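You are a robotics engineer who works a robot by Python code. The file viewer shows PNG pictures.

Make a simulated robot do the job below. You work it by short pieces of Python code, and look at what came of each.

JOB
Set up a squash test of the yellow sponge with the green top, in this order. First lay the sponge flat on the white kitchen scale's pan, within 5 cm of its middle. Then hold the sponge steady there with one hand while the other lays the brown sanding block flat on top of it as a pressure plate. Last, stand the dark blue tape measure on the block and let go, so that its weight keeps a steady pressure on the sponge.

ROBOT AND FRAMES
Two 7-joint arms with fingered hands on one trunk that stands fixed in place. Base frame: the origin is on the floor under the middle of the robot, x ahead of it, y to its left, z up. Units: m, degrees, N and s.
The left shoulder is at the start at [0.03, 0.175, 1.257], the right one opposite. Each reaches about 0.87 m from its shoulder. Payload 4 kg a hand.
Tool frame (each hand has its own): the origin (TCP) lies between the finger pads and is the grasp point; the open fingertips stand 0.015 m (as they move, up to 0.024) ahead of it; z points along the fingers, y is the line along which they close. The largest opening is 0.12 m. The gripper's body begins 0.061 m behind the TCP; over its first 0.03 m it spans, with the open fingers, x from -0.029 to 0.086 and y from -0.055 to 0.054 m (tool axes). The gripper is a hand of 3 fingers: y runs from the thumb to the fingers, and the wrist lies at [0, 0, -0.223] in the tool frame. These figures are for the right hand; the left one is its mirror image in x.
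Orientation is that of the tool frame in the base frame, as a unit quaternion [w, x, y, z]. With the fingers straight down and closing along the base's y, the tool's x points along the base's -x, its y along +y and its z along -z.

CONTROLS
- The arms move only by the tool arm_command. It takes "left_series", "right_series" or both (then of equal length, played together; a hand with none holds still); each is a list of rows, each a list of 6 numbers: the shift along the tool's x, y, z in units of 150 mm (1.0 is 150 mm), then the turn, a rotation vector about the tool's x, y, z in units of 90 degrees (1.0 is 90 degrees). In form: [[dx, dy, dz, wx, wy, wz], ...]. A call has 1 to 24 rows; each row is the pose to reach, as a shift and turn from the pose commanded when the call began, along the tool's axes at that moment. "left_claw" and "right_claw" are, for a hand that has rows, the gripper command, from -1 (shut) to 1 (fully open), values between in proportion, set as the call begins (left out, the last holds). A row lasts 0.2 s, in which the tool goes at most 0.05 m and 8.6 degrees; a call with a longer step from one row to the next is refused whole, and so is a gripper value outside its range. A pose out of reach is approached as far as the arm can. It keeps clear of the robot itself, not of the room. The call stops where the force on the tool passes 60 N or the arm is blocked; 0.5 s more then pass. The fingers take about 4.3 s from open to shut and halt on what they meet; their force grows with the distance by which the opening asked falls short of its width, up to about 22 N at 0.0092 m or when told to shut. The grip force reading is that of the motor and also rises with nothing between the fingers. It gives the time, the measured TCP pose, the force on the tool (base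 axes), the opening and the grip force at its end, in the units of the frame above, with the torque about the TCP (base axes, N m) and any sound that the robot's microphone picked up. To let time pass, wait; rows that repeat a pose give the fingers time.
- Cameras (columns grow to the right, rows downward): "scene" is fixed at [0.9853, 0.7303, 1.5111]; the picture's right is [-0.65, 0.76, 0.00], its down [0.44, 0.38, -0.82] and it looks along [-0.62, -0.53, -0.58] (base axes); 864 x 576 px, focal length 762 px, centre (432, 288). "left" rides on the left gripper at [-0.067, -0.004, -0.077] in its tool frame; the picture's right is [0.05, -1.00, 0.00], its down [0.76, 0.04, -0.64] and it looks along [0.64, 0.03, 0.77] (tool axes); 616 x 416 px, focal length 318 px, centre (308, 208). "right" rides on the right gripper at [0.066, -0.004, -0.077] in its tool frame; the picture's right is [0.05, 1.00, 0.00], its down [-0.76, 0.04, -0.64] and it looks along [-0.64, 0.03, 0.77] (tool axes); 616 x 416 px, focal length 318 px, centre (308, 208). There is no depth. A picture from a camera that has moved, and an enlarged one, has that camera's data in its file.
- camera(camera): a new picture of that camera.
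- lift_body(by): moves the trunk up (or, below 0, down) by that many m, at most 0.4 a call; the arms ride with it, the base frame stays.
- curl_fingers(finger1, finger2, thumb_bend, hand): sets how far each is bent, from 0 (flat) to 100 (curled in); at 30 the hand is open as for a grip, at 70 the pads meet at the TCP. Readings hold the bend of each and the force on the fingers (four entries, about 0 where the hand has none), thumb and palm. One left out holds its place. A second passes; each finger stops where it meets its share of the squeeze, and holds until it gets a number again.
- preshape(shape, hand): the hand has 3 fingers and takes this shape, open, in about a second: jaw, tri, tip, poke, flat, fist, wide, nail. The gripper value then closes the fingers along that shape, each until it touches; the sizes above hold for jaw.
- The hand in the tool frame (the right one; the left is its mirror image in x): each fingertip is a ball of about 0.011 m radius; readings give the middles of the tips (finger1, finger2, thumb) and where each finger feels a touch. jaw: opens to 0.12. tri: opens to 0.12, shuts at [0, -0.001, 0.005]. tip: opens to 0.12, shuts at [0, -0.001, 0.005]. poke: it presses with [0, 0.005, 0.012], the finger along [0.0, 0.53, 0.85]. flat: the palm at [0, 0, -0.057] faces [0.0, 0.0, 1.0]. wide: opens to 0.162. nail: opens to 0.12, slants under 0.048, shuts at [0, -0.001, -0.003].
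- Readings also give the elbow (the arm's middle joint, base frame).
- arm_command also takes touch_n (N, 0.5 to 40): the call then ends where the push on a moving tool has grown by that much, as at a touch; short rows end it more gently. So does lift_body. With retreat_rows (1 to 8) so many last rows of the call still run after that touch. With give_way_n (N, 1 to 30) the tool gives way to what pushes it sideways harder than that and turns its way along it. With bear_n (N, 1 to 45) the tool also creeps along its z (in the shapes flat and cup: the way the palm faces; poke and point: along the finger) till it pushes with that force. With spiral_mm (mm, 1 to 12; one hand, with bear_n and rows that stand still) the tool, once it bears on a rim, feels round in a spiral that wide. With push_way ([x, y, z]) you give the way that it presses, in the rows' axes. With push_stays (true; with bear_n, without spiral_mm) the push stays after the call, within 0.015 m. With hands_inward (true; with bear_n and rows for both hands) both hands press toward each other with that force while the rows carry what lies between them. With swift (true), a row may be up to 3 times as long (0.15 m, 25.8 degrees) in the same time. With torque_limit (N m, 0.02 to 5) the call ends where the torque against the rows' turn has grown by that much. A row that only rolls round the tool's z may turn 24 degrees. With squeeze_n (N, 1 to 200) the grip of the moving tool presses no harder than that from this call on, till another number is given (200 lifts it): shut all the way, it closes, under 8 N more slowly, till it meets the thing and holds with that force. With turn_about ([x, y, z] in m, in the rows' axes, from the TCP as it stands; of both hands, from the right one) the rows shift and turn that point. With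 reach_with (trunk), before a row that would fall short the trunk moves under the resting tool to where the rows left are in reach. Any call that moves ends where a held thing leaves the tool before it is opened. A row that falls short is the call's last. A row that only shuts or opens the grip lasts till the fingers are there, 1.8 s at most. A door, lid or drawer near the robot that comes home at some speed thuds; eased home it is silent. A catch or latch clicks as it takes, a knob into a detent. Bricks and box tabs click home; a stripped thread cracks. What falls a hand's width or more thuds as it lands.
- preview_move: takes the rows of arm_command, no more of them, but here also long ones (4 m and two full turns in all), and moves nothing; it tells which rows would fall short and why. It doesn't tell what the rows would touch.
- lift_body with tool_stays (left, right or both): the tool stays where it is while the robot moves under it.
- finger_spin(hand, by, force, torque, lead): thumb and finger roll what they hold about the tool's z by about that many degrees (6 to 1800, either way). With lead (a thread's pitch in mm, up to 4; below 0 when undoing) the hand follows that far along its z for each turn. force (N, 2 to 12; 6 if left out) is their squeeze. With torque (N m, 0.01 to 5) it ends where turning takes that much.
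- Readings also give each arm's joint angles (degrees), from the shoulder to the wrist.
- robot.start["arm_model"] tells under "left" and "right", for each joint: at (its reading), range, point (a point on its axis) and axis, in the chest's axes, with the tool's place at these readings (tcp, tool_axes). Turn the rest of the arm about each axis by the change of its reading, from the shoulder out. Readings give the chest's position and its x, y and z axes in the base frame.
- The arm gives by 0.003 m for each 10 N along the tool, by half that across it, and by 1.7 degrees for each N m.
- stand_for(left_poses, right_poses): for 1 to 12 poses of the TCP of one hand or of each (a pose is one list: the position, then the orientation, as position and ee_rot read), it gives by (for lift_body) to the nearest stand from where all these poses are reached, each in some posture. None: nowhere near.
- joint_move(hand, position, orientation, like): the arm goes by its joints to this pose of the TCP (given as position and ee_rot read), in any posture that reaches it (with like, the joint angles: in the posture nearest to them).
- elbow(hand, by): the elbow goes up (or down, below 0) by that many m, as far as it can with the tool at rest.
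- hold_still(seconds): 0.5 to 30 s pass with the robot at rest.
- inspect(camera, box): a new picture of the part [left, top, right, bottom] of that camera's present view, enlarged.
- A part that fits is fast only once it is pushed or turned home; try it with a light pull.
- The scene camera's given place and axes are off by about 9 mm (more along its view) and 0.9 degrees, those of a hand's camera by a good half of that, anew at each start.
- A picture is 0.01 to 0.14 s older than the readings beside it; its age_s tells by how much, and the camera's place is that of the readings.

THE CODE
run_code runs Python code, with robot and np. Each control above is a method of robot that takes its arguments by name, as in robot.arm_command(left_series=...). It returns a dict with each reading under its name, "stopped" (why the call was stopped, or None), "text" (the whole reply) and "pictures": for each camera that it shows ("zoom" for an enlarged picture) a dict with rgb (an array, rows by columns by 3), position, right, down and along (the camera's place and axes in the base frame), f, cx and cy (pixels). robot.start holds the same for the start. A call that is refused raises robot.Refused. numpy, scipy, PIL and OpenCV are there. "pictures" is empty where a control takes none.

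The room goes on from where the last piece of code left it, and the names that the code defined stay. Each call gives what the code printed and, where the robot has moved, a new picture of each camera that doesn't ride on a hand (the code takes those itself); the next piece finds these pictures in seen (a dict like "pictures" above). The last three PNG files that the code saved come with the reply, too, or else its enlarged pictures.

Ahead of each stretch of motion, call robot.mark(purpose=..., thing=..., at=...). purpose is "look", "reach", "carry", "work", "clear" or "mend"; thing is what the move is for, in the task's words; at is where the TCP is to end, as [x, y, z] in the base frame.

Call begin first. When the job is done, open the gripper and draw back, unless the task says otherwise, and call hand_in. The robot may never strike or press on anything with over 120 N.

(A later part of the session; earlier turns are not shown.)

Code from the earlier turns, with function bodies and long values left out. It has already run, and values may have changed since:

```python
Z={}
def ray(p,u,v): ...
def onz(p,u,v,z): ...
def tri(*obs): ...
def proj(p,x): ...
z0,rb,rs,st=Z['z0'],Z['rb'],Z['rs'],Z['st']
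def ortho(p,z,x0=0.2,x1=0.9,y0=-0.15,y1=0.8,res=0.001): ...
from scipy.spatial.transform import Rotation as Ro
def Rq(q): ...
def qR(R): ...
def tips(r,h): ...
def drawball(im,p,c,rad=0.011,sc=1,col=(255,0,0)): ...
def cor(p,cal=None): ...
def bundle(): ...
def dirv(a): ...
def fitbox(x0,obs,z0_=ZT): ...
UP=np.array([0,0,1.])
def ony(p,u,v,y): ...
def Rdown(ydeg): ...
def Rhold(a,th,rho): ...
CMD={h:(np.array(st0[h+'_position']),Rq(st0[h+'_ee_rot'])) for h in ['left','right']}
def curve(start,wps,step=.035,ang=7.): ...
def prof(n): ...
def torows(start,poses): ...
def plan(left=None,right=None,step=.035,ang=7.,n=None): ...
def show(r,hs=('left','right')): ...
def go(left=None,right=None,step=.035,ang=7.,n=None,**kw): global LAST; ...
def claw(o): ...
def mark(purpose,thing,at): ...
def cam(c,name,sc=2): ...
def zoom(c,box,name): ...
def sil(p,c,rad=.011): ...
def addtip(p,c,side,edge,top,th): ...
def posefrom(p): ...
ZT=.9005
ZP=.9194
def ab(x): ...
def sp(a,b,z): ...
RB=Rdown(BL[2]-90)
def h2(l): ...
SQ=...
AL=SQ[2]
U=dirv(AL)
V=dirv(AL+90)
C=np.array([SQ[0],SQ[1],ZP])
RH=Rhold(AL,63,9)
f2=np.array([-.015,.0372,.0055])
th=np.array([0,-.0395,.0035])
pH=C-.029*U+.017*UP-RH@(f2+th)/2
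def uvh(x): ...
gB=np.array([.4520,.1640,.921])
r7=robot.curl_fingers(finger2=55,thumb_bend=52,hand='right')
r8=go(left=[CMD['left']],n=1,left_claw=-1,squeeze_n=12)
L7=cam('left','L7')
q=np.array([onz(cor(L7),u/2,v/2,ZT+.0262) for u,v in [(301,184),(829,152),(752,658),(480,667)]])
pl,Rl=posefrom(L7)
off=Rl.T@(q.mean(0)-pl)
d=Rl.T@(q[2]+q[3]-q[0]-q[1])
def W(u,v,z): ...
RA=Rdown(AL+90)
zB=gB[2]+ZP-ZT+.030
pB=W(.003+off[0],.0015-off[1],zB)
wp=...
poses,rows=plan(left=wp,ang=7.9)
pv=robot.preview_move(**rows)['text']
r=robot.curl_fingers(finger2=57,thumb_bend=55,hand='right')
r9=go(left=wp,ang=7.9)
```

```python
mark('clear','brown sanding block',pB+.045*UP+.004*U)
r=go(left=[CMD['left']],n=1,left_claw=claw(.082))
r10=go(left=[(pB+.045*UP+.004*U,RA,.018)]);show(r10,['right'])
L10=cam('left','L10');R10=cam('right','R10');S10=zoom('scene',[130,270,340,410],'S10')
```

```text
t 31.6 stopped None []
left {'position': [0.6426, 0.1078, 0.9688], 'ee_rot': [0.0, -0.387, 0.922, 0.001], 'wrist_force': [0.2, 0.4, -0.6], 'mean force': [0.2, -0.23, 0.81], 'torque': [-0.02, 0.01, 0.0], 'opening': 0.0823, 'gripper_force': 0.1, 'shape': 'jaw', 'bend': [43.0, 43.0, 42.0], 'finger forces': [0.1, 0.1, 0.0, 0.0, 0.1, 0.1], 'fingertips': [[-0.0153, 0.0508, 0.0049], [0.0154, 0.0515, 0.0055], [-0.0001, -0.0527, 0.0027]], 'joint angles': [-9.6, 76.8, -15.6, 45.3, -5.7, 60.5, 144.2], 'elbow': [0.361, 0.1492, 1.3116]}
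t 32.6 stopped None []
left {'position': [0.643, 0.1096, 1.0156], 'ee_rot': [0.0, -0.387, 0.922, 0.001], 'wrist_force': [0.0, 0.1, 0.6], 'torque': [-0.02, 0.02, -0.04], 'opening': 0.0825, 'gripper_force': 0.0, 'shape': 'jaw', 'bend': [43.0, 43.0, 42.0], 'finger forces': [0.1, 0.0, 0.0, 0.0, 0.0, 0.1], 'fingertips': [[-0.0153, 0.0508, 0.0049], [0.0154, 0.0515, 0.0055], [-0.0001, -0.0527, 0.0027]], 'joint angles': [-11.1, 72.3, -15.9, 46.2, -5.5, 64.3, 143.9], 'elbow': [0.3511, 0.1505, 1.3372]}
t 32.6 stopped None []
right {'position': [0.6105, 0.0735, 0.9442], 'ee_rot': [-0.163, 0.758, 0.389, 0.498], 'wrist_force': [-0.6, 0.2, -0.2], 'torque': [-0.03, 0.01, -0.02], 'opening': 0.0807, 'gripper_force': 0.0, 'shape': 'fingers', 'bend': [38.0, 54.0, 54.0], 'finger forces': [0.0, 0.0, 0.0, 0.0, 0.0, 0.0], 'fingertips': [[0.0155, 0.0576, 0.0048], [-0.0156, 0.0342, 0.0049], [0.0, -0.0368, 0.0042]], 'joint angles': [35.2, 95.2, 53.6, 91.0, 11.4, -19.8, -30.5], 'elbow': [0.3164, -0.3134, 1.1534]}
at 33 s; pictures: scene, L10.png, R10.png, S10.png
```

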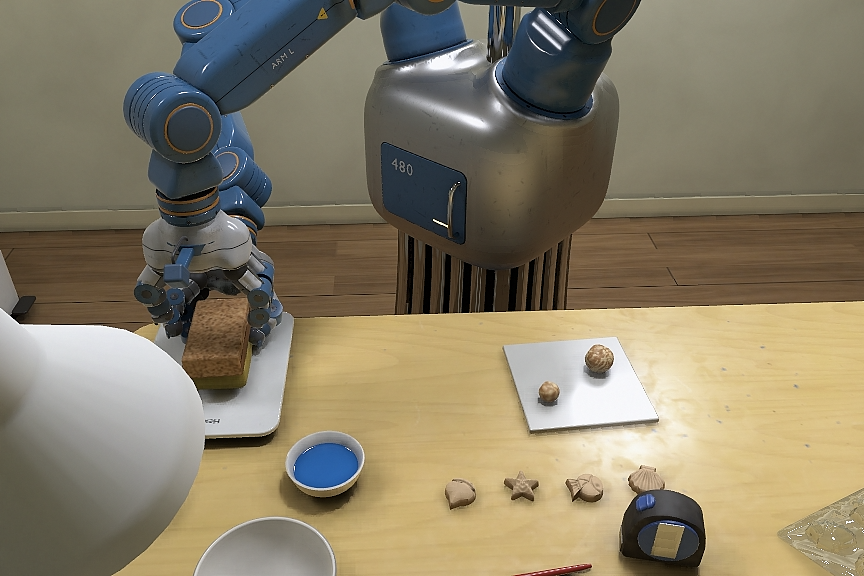

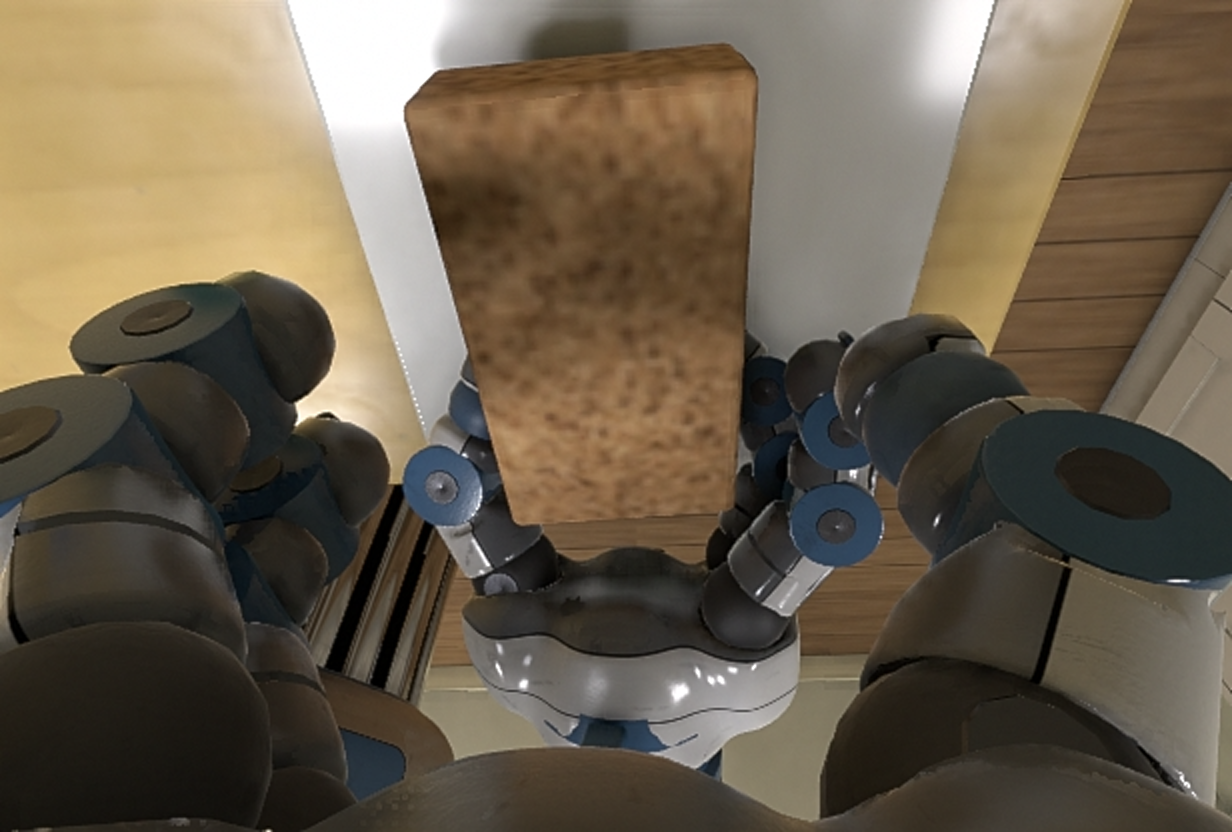

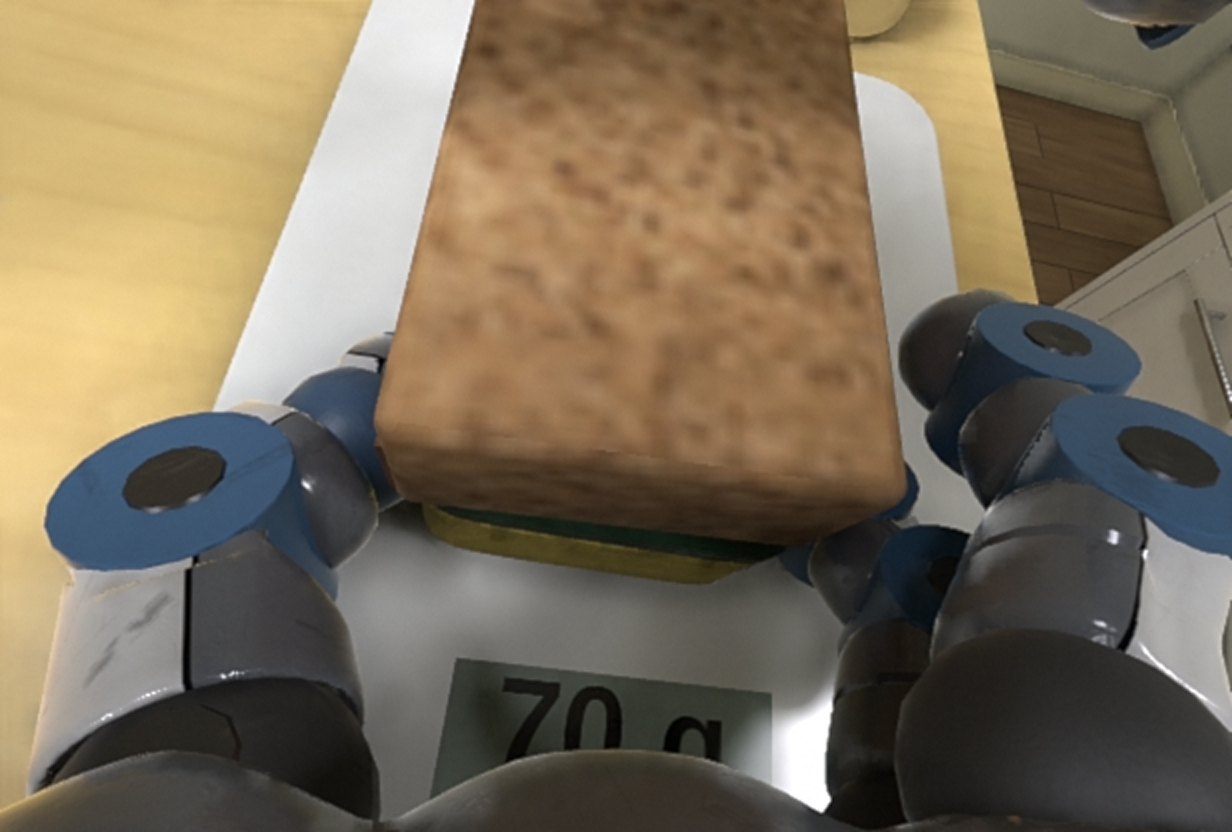

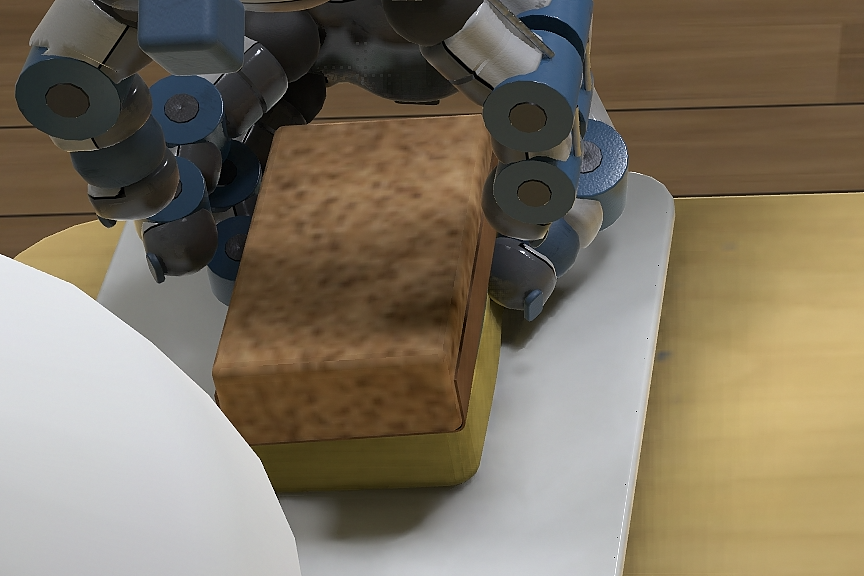

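```python
q=np.array([onz(cor(st),u,v,ZT) for u,v in [(280,487),(590,534)]]);e=(q[1]-q[0]);e/=np.linalg.norm(e);nT=np.array([e[1],-e[0],0])
TA=np.degrees(np.arctan2(nT[1],nT[0]));print(q,TA)
def onpl(p,u,v,x0,n): o,d=ray(cor(p),u,v);return o+d*((x0-o)@n)/(d@n)
for uv in [(252,440),(262,385),(300,335),(360,296),(430,286),(500,292),(570,315),(625,355),(651,400),(648,450),(625,520),(326,400),(620,415),(470,310),(475,503),(430,322),(549,340),(388,473),(505,491)]:
    x=onpl(st,*uv,q[0],nT);print(uv,round((x-q[0])@e,4),round(x[2]-ZT,4))
top=onpl(st,480,289,q[0],nT);back=onz(cor(st),465,162,top[2]);print(top,back,(back-top)@nT)
for uv in [(250,418),(248,333)]:
    x=onpl(st,*uv,q[0]-.007*e,e);print((x-q[0])@nT,x[2]-ZT)
zoom('scene',[480,384,768,576],'st2')
```

```text
[[0.5334 0.5851 0.9005]
 [0.5026 0.6354 0.9005]] 31.49143960888856
(252, 440) -0.0073 0.013
(262, 385) -0.008 0.0298
(300, 335) -0.0034 0.0459
(360, 296) 0.0055 0.0594
(430, 286) 0.0173 0.0649
(500, 292) 0.0297 0.0661
(570, 315) 0.0429 0.0625
(625, 355) 0.0545 0.0536
(651, 400) 0.0616 0.042
(648, 450) 0.0641 0.0275
(625, 520) 0.0643 0.0058
(326, 400) 0.0043 0.0282
(620, 415) 0.0571 0.0364
(470, 310) 0.0254 0.0599
(475, 503) 0.0365 0.0041
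(430, 322) 0.019 0.0549
(549, 340) 0.0406 0.0547
(388, 473) 0.0191 0.0092
(505, 491) 0.0412 0.0091
[0.5198 0.6074 0.9666] [0.4945 0.5913 0.9666] -0.030043177152540786
-0.007715242432341957 0.009634412107237589
-0.02737487736932315 0.010664016215427452
at 33 s; pictures: st2.png
```

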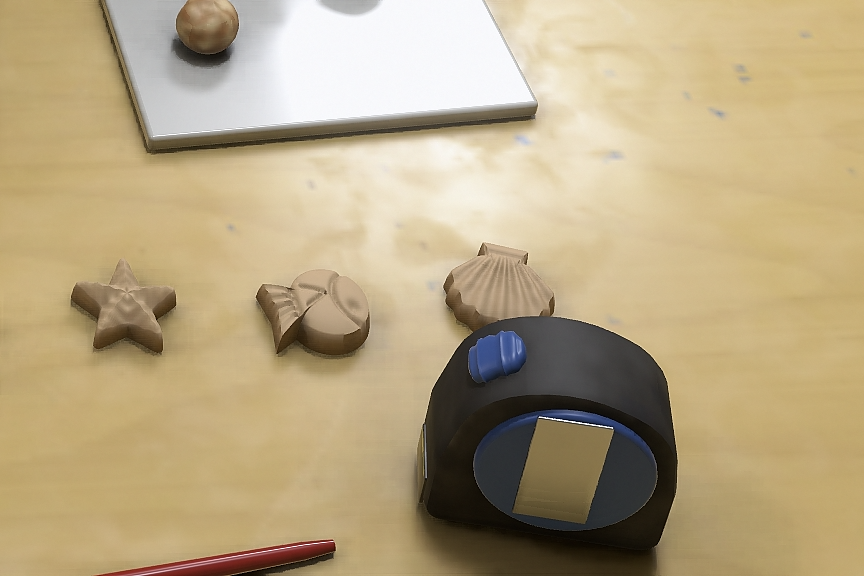

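```python
cT=q[0]+.029*e-.0165*nT;cT[2]=0
def Rlean(ydeg,l): return Rdown(ydeg)@Ro.from_euler('x',-l,degrees=True).as_matrix()
for l in [0,3,6,9]:
    RT=Rlean(TA,l);RP=Rlean(AL-90,l);gT=cT+.945*UP
    sq=[(np.array([.6,.2,1.06]),Rdown(110)),(np.array([.52,.5,1.06]),Rlean(TA+10,l)),(gT-.07*RT[:,2],RT),(gT,RT),(gT+.08*UP,RT),(np.array([.56,.35,1.07]),Rlean(-5,l)),(W(0,0,1.06),RP),(W(0,0,1.02),RP),(W(0,0,1.09),RP)]
    print(l,RT[:,2],robot.preview_move(left_series=torows(CMD['left'],sq))['text'])
```

```text
0 [ 0.  0. -1.] every row is in reach
left fingertips at the last pose, as now bent (base frame): [[0.657, 0.048, 1.085], [0.678, 0.069, 1.085], [0.593, 0.131, 1.087]]
3 [ 0.0446  0.0273 -0.9986] every row is in reach
left fingertips at the last pose, as now bent (base frame): [[0.657, 0.048, 1.088], [0.678, 0.069, 1.088], [0.593, 0.131, 1.084]]
6 [ 0.0891  0.0546 -0.9945] every row is in reach
left fingertips at the last pose, as now bent (base frame): [[0.657, 0.048, 1.091], [0.678, 0.069, 1.091], [0.593, 0.131, 1.082]]
9 [ 0.1334  0.0817 -0.9877] every row is in reach
left fingertips at the last pose, as now bent (base frame): [[0.657, 0.048, 1.093], [0.678, 0.069, 1.093], [0.594, 0.131, 1.079]]
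at 33 s; pictures: scene
```

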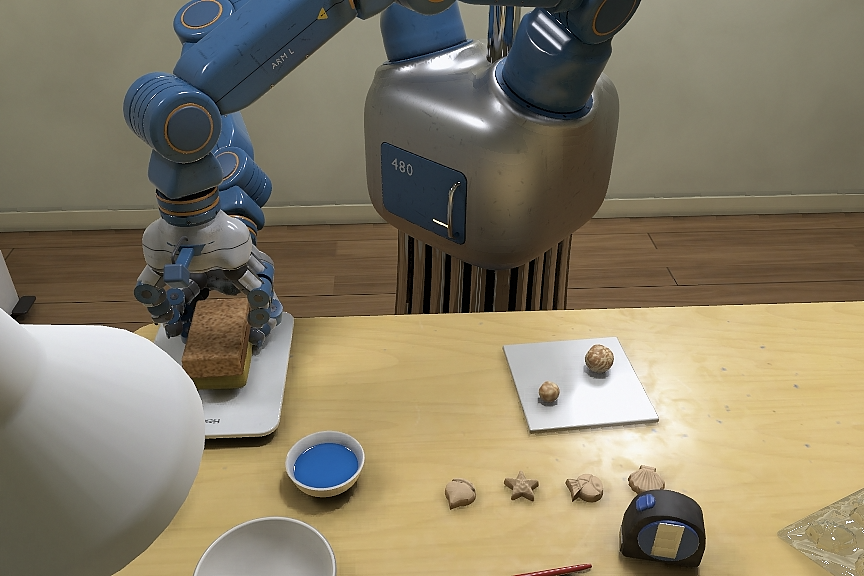

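```python
LEAN=4;RT=Rlean(TA,LEAN);gT=cT+.945*UP;pT0=gT+.075*UP
pBack=pH-.125*RH[:,2]
mark('clear','yellow sponge with the green top',pBack)
r=robot.curl_fingers(finger2=38,thumb_bend=38,hand='right');show(r,['right'])
assert max(r['right_bend'])<44
mark('reach','dark blue tape measure',gT)
r11=go(left=[(np.array([.62,.19,1.05]),Rdown(117)),(np.array([.52,.54,1.05]),Rlean(TA+9,LEAN),.04),(pT0,RT,.03)],right=[(pBack,RH)],ang=7.9,left_claw=claw(.072),right_claw=1)
L11=cam('left','L11');R11=cam('right','R11');S11=zoom('scene',[130,270,340,410],'S11')
```

```text
t 33.5 stopped None []
right {'position': [0.6107, 0.0736, 0.9441], 'ee_rot': [-0.163, 0.758, 0.388, 0.498], 'wrist_force': [0.1, 0.7, 0.1], 'mean force': [-0.15, -0.12, 0.01], 'torque': [0.0, -0.03, 0.03], 'opening': 0.1035, 'gripper_force': 0.1, 'shape': 'fingers', 'bend': [38.0, 39.0, 38.0], 'finger forces': [0.1, 0.0, 0.0, 0.0, 0.0, 0.0], 'fingertips': [[0.0155, 0.0576, 0.0048], [-0.0149, 0.0572, 0.0052], [0.0, -0.0603, 0.004]], 'joint angles': [35.2, 95.2, 53.6, 90.9, 11.4, -19.8, -30.5], 'elbow': [0.3164, -0.3134, 1.1534]}
t 37.4 stopped None []
left {'position': [0.5021, 0.6019, 1.0218], 'ee_rot': [0.017, 0.488, 0.872, 0.031], 'wrist_force': [-0.6, -0.5, 0.0], 'torque': [0.02, 0.0, 0.0], 'opening': 0.0718, 'gripper_force': 0.1, 'shape': 'jaw', 'bend': [46.0, 46.0, 46.0], 'finger forces': [0.0, 0.0, 0.0, 0.0, 0.1, 0.0], 'fingertips': [[-0.0148, 0.0456, 0.0042], [0.0148, 0.0456, 0.004], [0.0, -0.0481, 0.0031]], 'joint angles': [44.2, 57.1, 9.0, 43.6, -24.4, 63.9, -1.8], 'elbow': [0.2489, 0.4179, 1.3275]}
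right {'position': [0.5317, -0.0052, 1.0008], 'ee_rot': [-0.163, 0.758, 0.388, 0.498], 'wrist_force': [-0.4, 0.2, -0.6], 'torque': [-0.04, -0.01, 0.01], 'opening': 0.1196, 'gripper_force': 0.1, 'shape': 'jaw', 'bend': [29.0, 29.0, 28.0], 'finger forces': [0.1, 0.0, 0.0, 0.0, 0.1, 0.0], 'fingertips': [[0.0151, 0.0711, 0.0048], [-0.0152, 0.0708, 0.0048], [0.0006, -0.073, 0.0029]], 'joint angles': [51.2, 82.1, 54.6, 117.3, 10.7, -25.5, -28.4], 'elbow': [0.2605, -0.4093, 1.199]}
at 37 s; pictures: scene, L11.png, R11.png, S11.png
```

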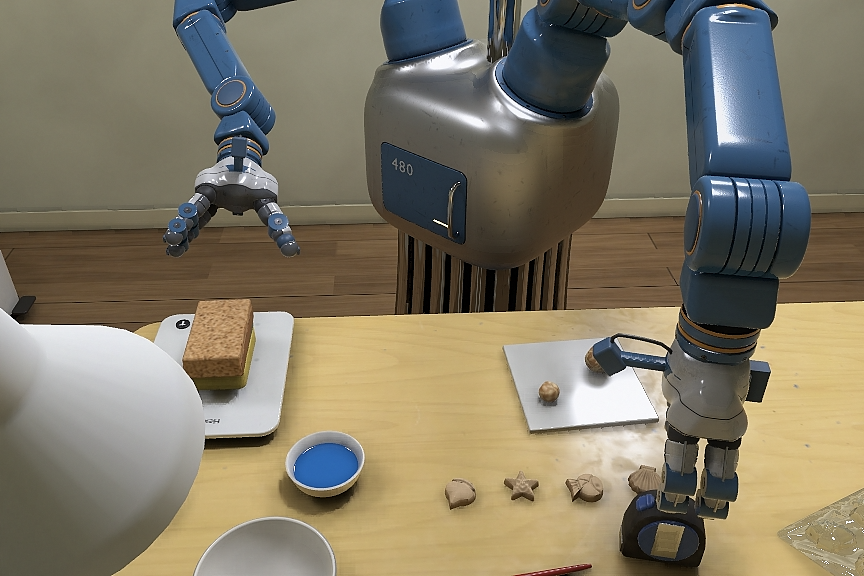

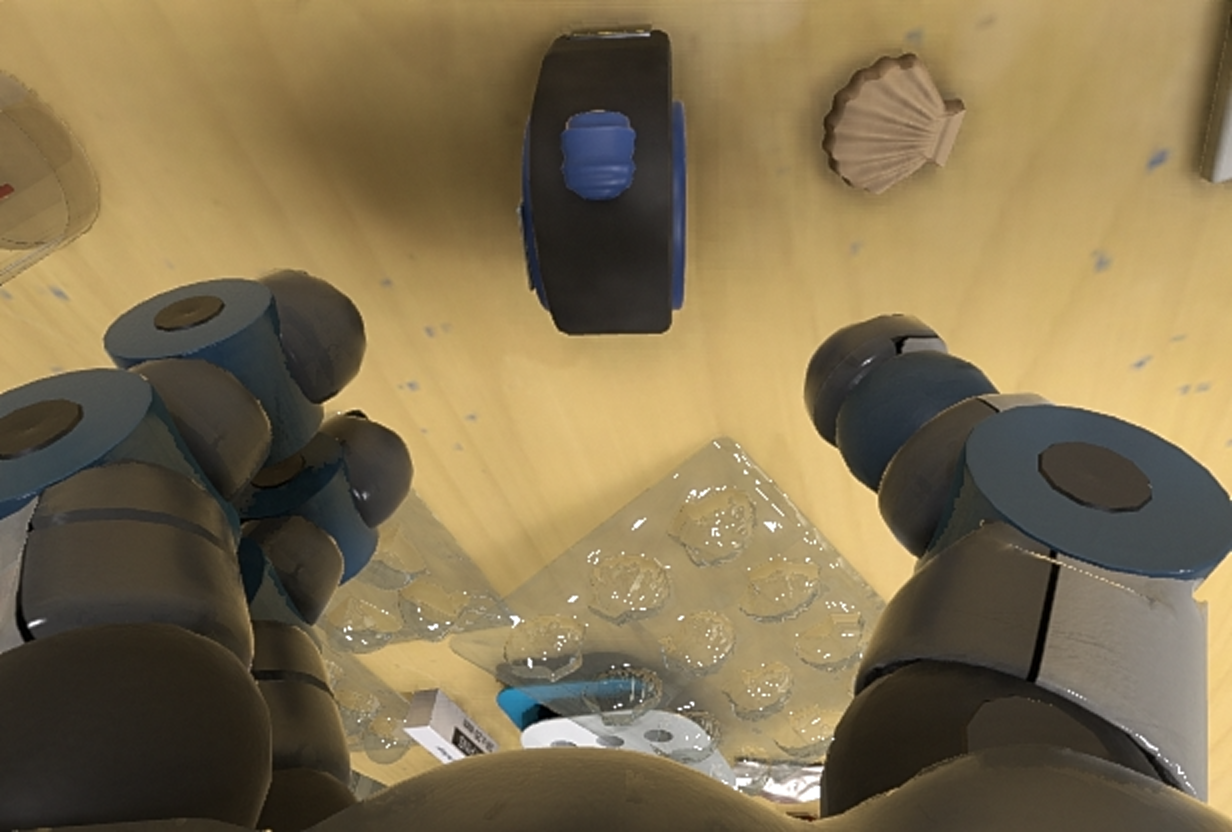

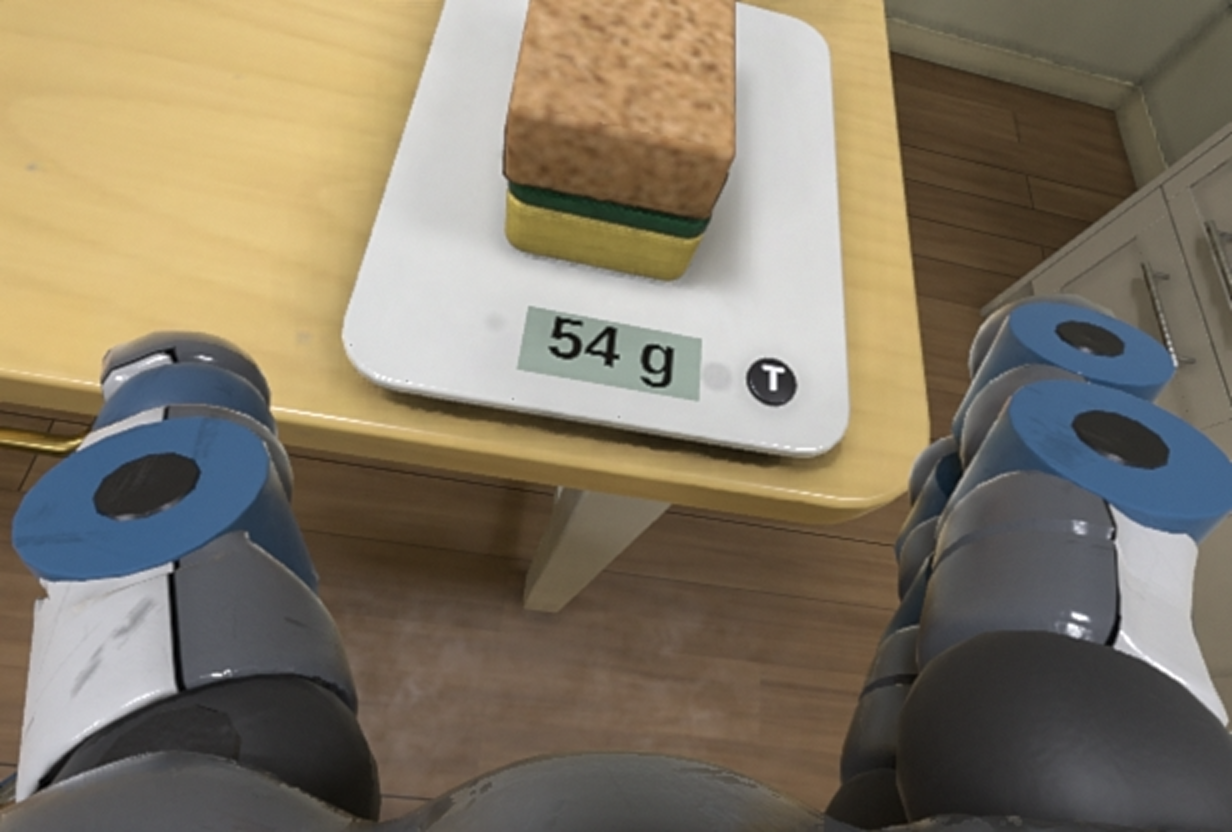

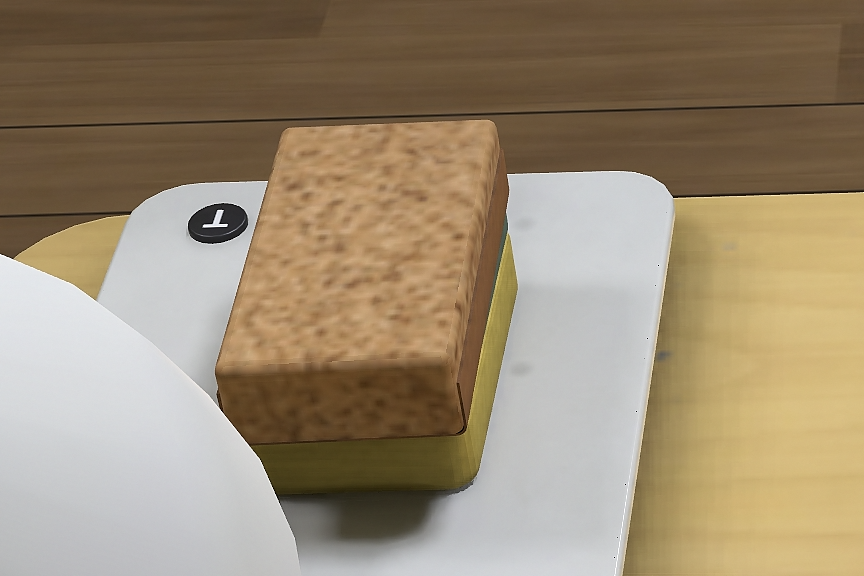

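```python
def en(x): d=x-cT;return np.array([d@e,d@nT,x[2]])
for n,uv,z in [('hookend',[(553,36),(668,31)],ZT+.004),('top',[(531,205),(673,205)],ZT+.066),('backend',[(556,334),(671,332)],ZT+.056),('discs',[(521,170),(687,150)],ZT+.05),('hook',[(573,30),(651,26)],ZT+.006)]:
    print(n,[en(onz(cor(L11),u/2,v/2,z)) for u,v in uv])
x,er=tri((cor(L11),299.5,79),(cor(st),362,222));print('btn',en(x),er)
x,er=tri((cor(L11),579,79),(cor(Z['st2']),522,140));print('spot',en(x),er)
print('tcp',en(posefrom(L11)[0]),en(np.array(r11['left_position'])),en(CMD['left'][0]))
print('cup',onz(cor(L11),50,95,ZT))
BQ=fitbox([.634,.096,46,.109,.062,.027],[(S11,'-a',1,[(310,126),(470,120)]),(S11,'-b',1,[(275,160),(221,350)]),(S11,'+a',1,[(250,372),(420,366)]),(S11,'+b',1,[(495,145),(455,345)]),(S11,'+a',0,[(270,443),(440,436)]),
 (R11,'-a',0,h2([(530,187),(690,218)])),(R11,'-a',1,h2([(530,126),(710,155)])),(R11,'+b',1,h2([(526,10),(508,105)])),(R11,'-b',1,h2([(736,15),(735,145)]))],ZP+.030)
SQ2=fitbox(SQ,[(S11,'+a',0,[(290,496),(440,491)]),(S11,'+b',0,[(483,460),(517,295)]),(R11,'-a',0,h2([(540,259),(660,281)]))],ZP)
print(uvh(np.r_[BQ[:2],0]),uvh(np.r_[SQ2[:2],0]))
```

```text
hookend [array([-0.0324,  0.0179,  0.9045]), array([-0.0319, -0.013 ,  0.9045])]
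top [array([-0.0111,  0.0167,  0.9665]), array([-0.01  , -0.014 ,  0.9665])]
backend [array([0.0286, 0.0176, 0.9565]), array([ 0.0286, -0.0133,  0.9565])]
discs [array([-0.0132,  0.0214,  0.9505]), array([-0.0161, -0.0172,  0.9505])]
hook [array([-0.0338,  0.012 ,  0.9065]), array([-0.0337, -0.0086,  0.9065])]
btn [-0.0213  0.0015  0.9637] [0.0017, 0.0017]
spot [ 0.0035 -0.1464  0.9111] [0.001, 0.001]
tcp [0.002  0.     1.0205] [ 0.0017 -0.0015  1.0218] [0.   0.   1.02]
cup [0.6524 0.6977 0.9005]
[ 0.6333  0.1003 46.1369  0.1062  0.0616  0.0278] 2.374215087920472
[ 0.6942  0.0303 45.1089  0.0934  0.2426  0.0303] 0.4555139529529982
[ 0.0062  0.0032 -0.9194] [-0.0011 -0.0893 -0.9194]
at 37 s; pictures: none, as the robot has not moved
```

```python
gT=cT+.0028*nT+.9435*UP
mark('reach','dark blue tape measure',gT)
r=go(left=[(gT+.02*UP,RT,.022),(gT,RT,.01)])
if not r['stopped']:
    r12=go(left=[CMD['left']],n=1,left_claw=-1,squeeze_n=16)
L12=cam('left','L12');S12=zoom('scene',[560,426,785,576],'S12')
```

```text
t 39.3 stopped None []
left {'position': [0.5072, 0.6034, 0.9427], 'ee_rot': [0.017, 0.488, 0.872, 0.032], 'wrist_force': [0.1, 0.6, -0.1], 'torque': [0.02, -0.01, -0.01], 'opening': 0.0718, 'gripper_force': 0.0, 'shape': 'jaw', 'bend': [46.0, 46.0, 46.0], 'finger forces': [0.0, 0.0, 0.0, 0.0, 0.0, 0.0], 'fingertips': [[-0.0148, 0.0456, 0.0042], [0.0148, 0.0456, 0.004], [0.0, -0.0481, 0.0031]], 'joint angles': [45.0, 67.8, 8.1, 35.6, -24.3, 60.5, -3.2], 'elbow': [0.2607, 0.4159, 1.2686]}
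t 42.4 stopped None []
left {'position': [0.5056, 0.6031, 0.9433], 'ee_rot': [0.016, 0.488, 0.872, 0.033], 'wrist_force': [0.0, 0.3, 0.5], 'mean force': [-0.01, -0.1, -0.09], 'torque': [-0.04, -0.01, 0.01], 'opening': 0.0282, 'gripper_force': 16.0, 'shape': 'jaw', 'bend': [62.0, 62.0, 59.0], 'finger forces': [5.9, 7.6, 0.1, 0.1, 13.5, 0.0], 'fingertips': [[-0.0149, 0.0229, 0.005], [0.016, 0.0217, 0.0056], [-0.0006, -0.0278, 0.0027]], 'touch': [[-0.0148, 0.014, 0.0039], [0.0158, 0.0145, 0.0039], [-0.0009, -0.0188, 0.0038]], 'joint angles': [45.1, 67.4, 8.0, 36.3, -24.3, 60.2, -3.1], 'elbow': [0.2597, 0.4177, 1.2674]}
at 42 s; pictures: scene, L12.png, S12.png
```

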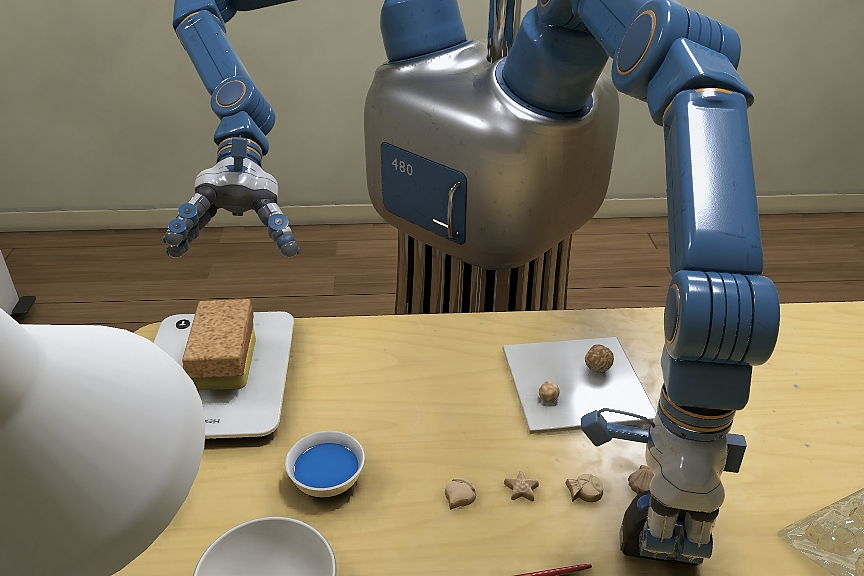

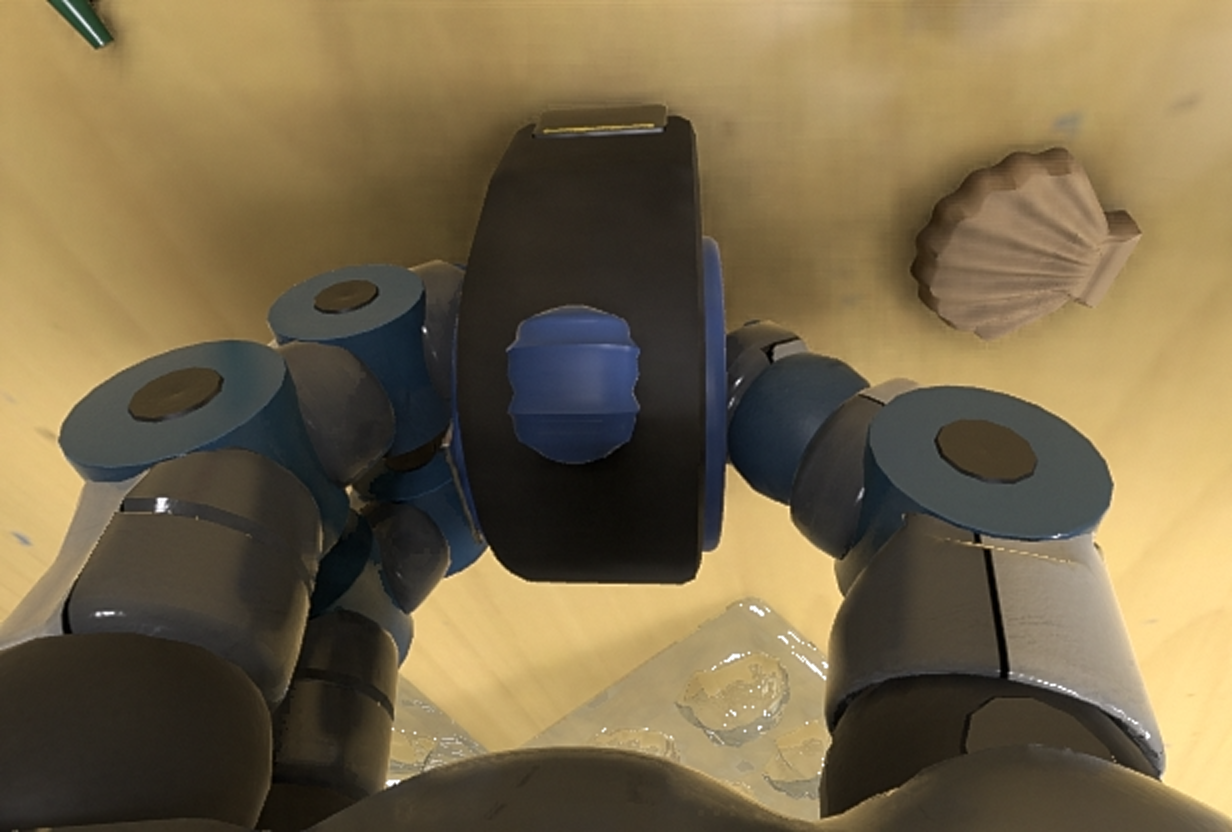

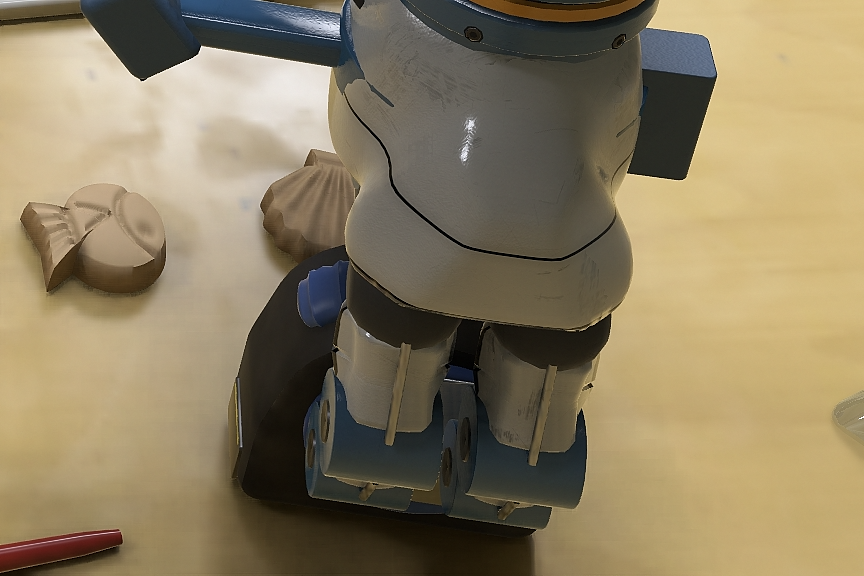

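```python
print([en(onz(cor(L12),u/2,v/2,ZT+.003)) for u,v in [(518,126),(694,117)]],en(posefrom(L12)[0]),[en(onz(cor(L12),u/2,v/2,ZT+.066)) for u,v in [(472,520),(703,520)]])
RP=Rlean(BQ[2]-90,LEAN);pP=W(.002,-.0005,1.0196)
wp=[(gT+.045*UP-.003*nT,RT,.02),(np.array([.515,.53,1.045]),Rlean(TA-12,LEAN),.033),(W(.012,.06,1.058),Rlean(BQ[2]-84,LEAN),.04),(pP+.022*UP+.003*V,RP,.025),(pP+.008*UP,RP,.01)]
mark('carry','dark blue tape measure',pP)
r13=go(left=wp)
L13=cam('left','L13');R13=cam('right','R13');S13=zoom('scene',[110,255,335,405],'S13')
```

```text
[array([-0.0317,  0.0181,  0.9035]), array([-0.0319, -0.0128,  0.9035])] [0.002  0.0047 0.9418] [array([0.0001, 0.0179, 0.9665]), array([-0.0004, -0.0129,  0.9665])]
t 46.9 stopped None []
left {'position': [0.6334, 0.0955, 1.0277], 'ee_rot': [0.031, 0.919, 0.392, 0.012], 'wrist_force': [0.1, -0.1, -2.8], 'torque': [-0.02, -0.01, 0.0], 'opening': 0.029, 'gripper_force': 15.8, 'shape': 'jaw', 'bend': [63.0, 63.0, 59.0], 'finger forces': [5.9, 8.7, 0.0, 0.0, 14.6, 0.1], 'fingertips': [[-0.0148, 0.022, 0.0036], [0.0161, 0.0225, 0.0042], [-0.0006, -0.0278, 0.0027]], 'touch': [[-0.0149, 0.0143, 0.0032], [0.0147, 0.0137, 0.0038], [-0.0004, -0.0178, 0.0034]], 'joint angles': [3.2, 66.8, 20.2, 57.5, -41.4, 62.7, -17.9], 'elbow': [0.3494, 0.2125, 1.3485]}
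at 47 s; pictures: scene, L13.png, R13.png, S13.png
```

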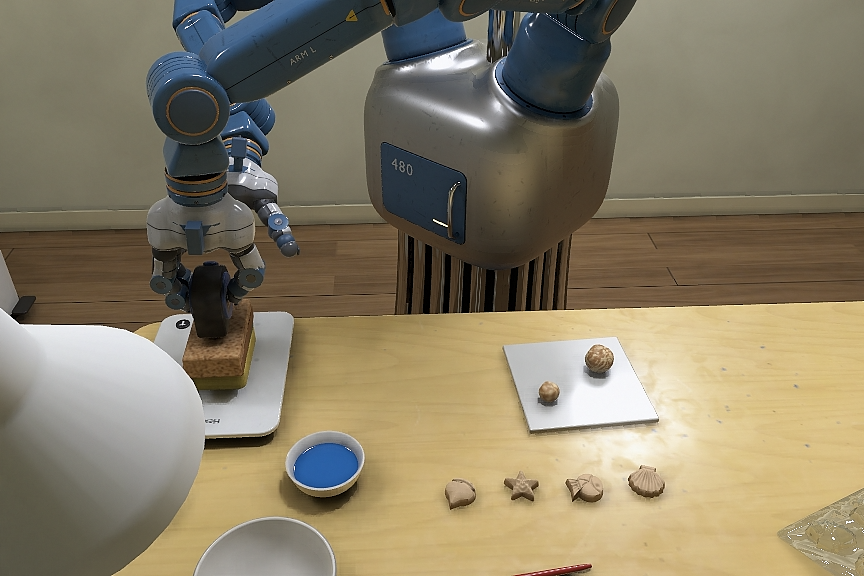

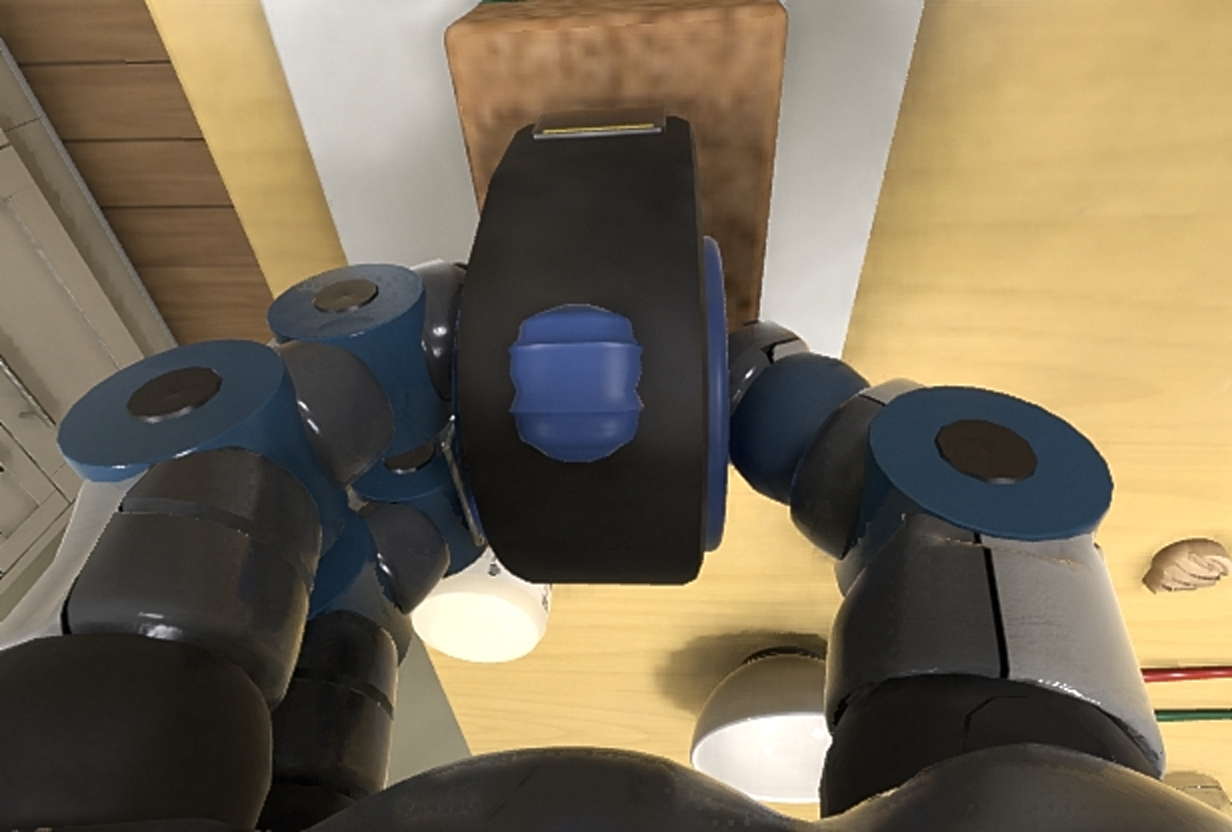

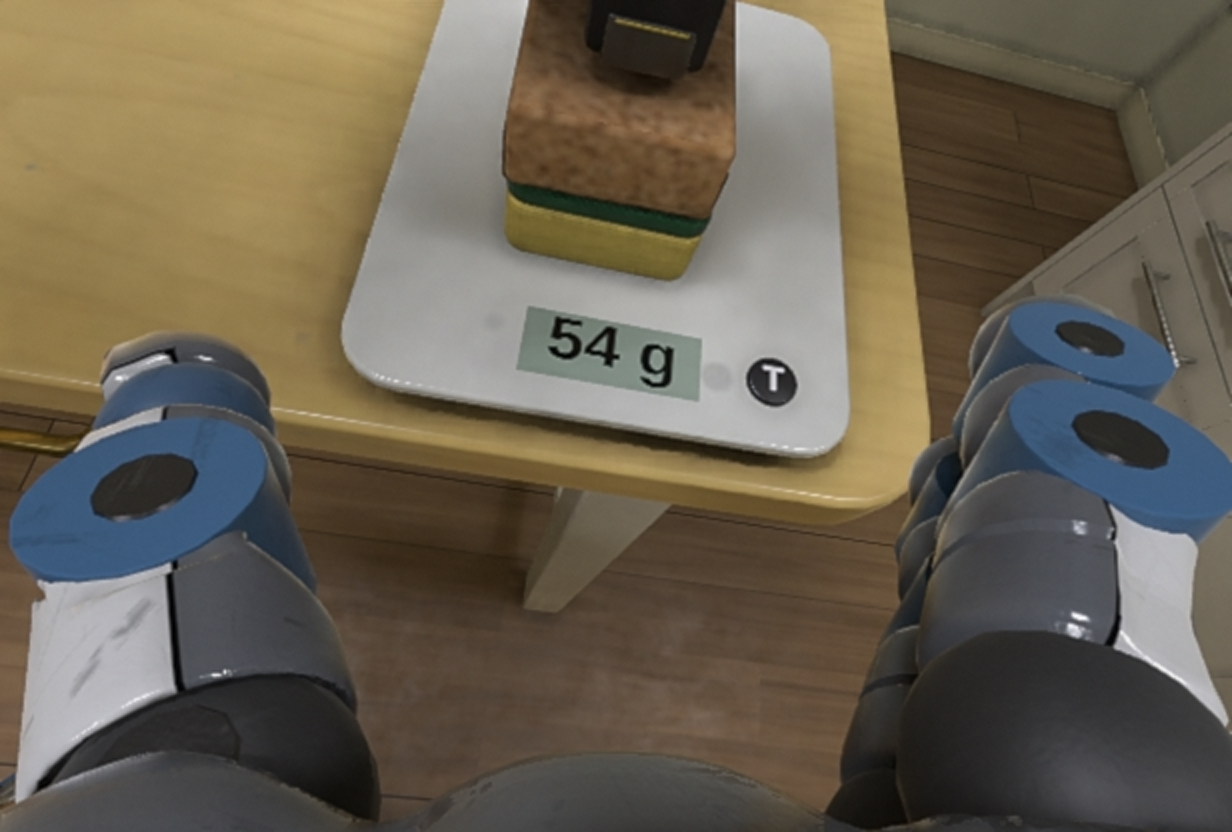

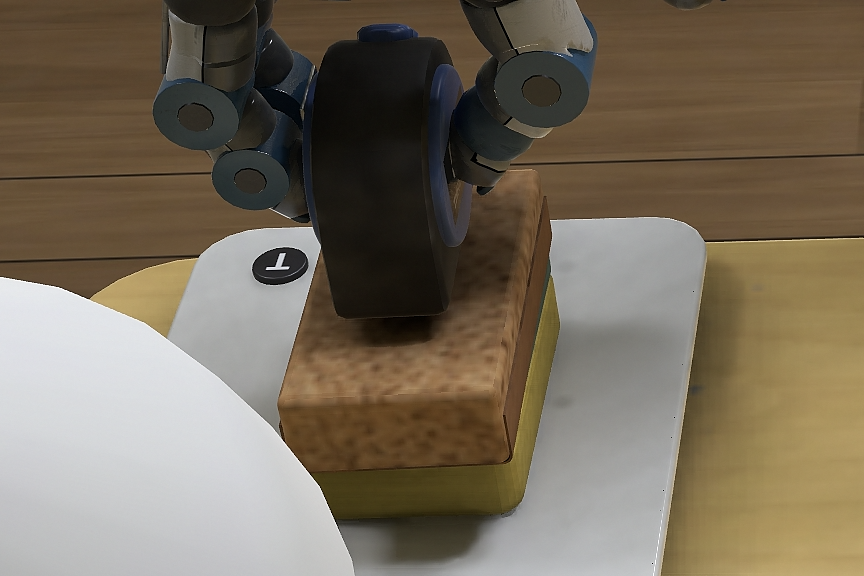

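```python
pP2=pP-.002*UP+.0005*V
mark('carry','dark blue tape measure',pP2)
r14=go(left=[(pP2,RP,.003)])
R14=cam('right','R14');S14=zoom('scene',[110,255,335,405],'S14')
```

```text
t 48.2 stopped None []
left {'position': [0.6316, 0.0956, 1.0198], 'ee_rot': [0.031, 0.919, 0.393, 0.013], 'wrist_force': [0.2, -0.1, 3.9], 'torque': [0.0, 0.01, 0.0], 'opening': 0.0288, 'gripper_force': 15.9, 'shape': 'jaw', 'bend': [63.0, 63.0, 59.0], 'finger forces': [6.3, 9.4, 0.0, 0.0, 15.8, 0.1], 'fingertips': [[-0.0148, 0.022, 0.0036], [0.0161, 0.0225, 0.0042], [-0.0006, -0.0278, 0.0027]], 'touch': [[-0.0145, 0.0136, 0.004], [0.0146, 0.0136, 0.0041], [-0.0004, -0.0177, 0.0032]], 'joint angles': [3.4, 67.2, 19.9, 58.2, -41.6, 61.5, -17.5], 'elbow': [0.3507, 0.2152, 1.3478]}
at 48 s; pictures: scene, R14.png, S14.png
```

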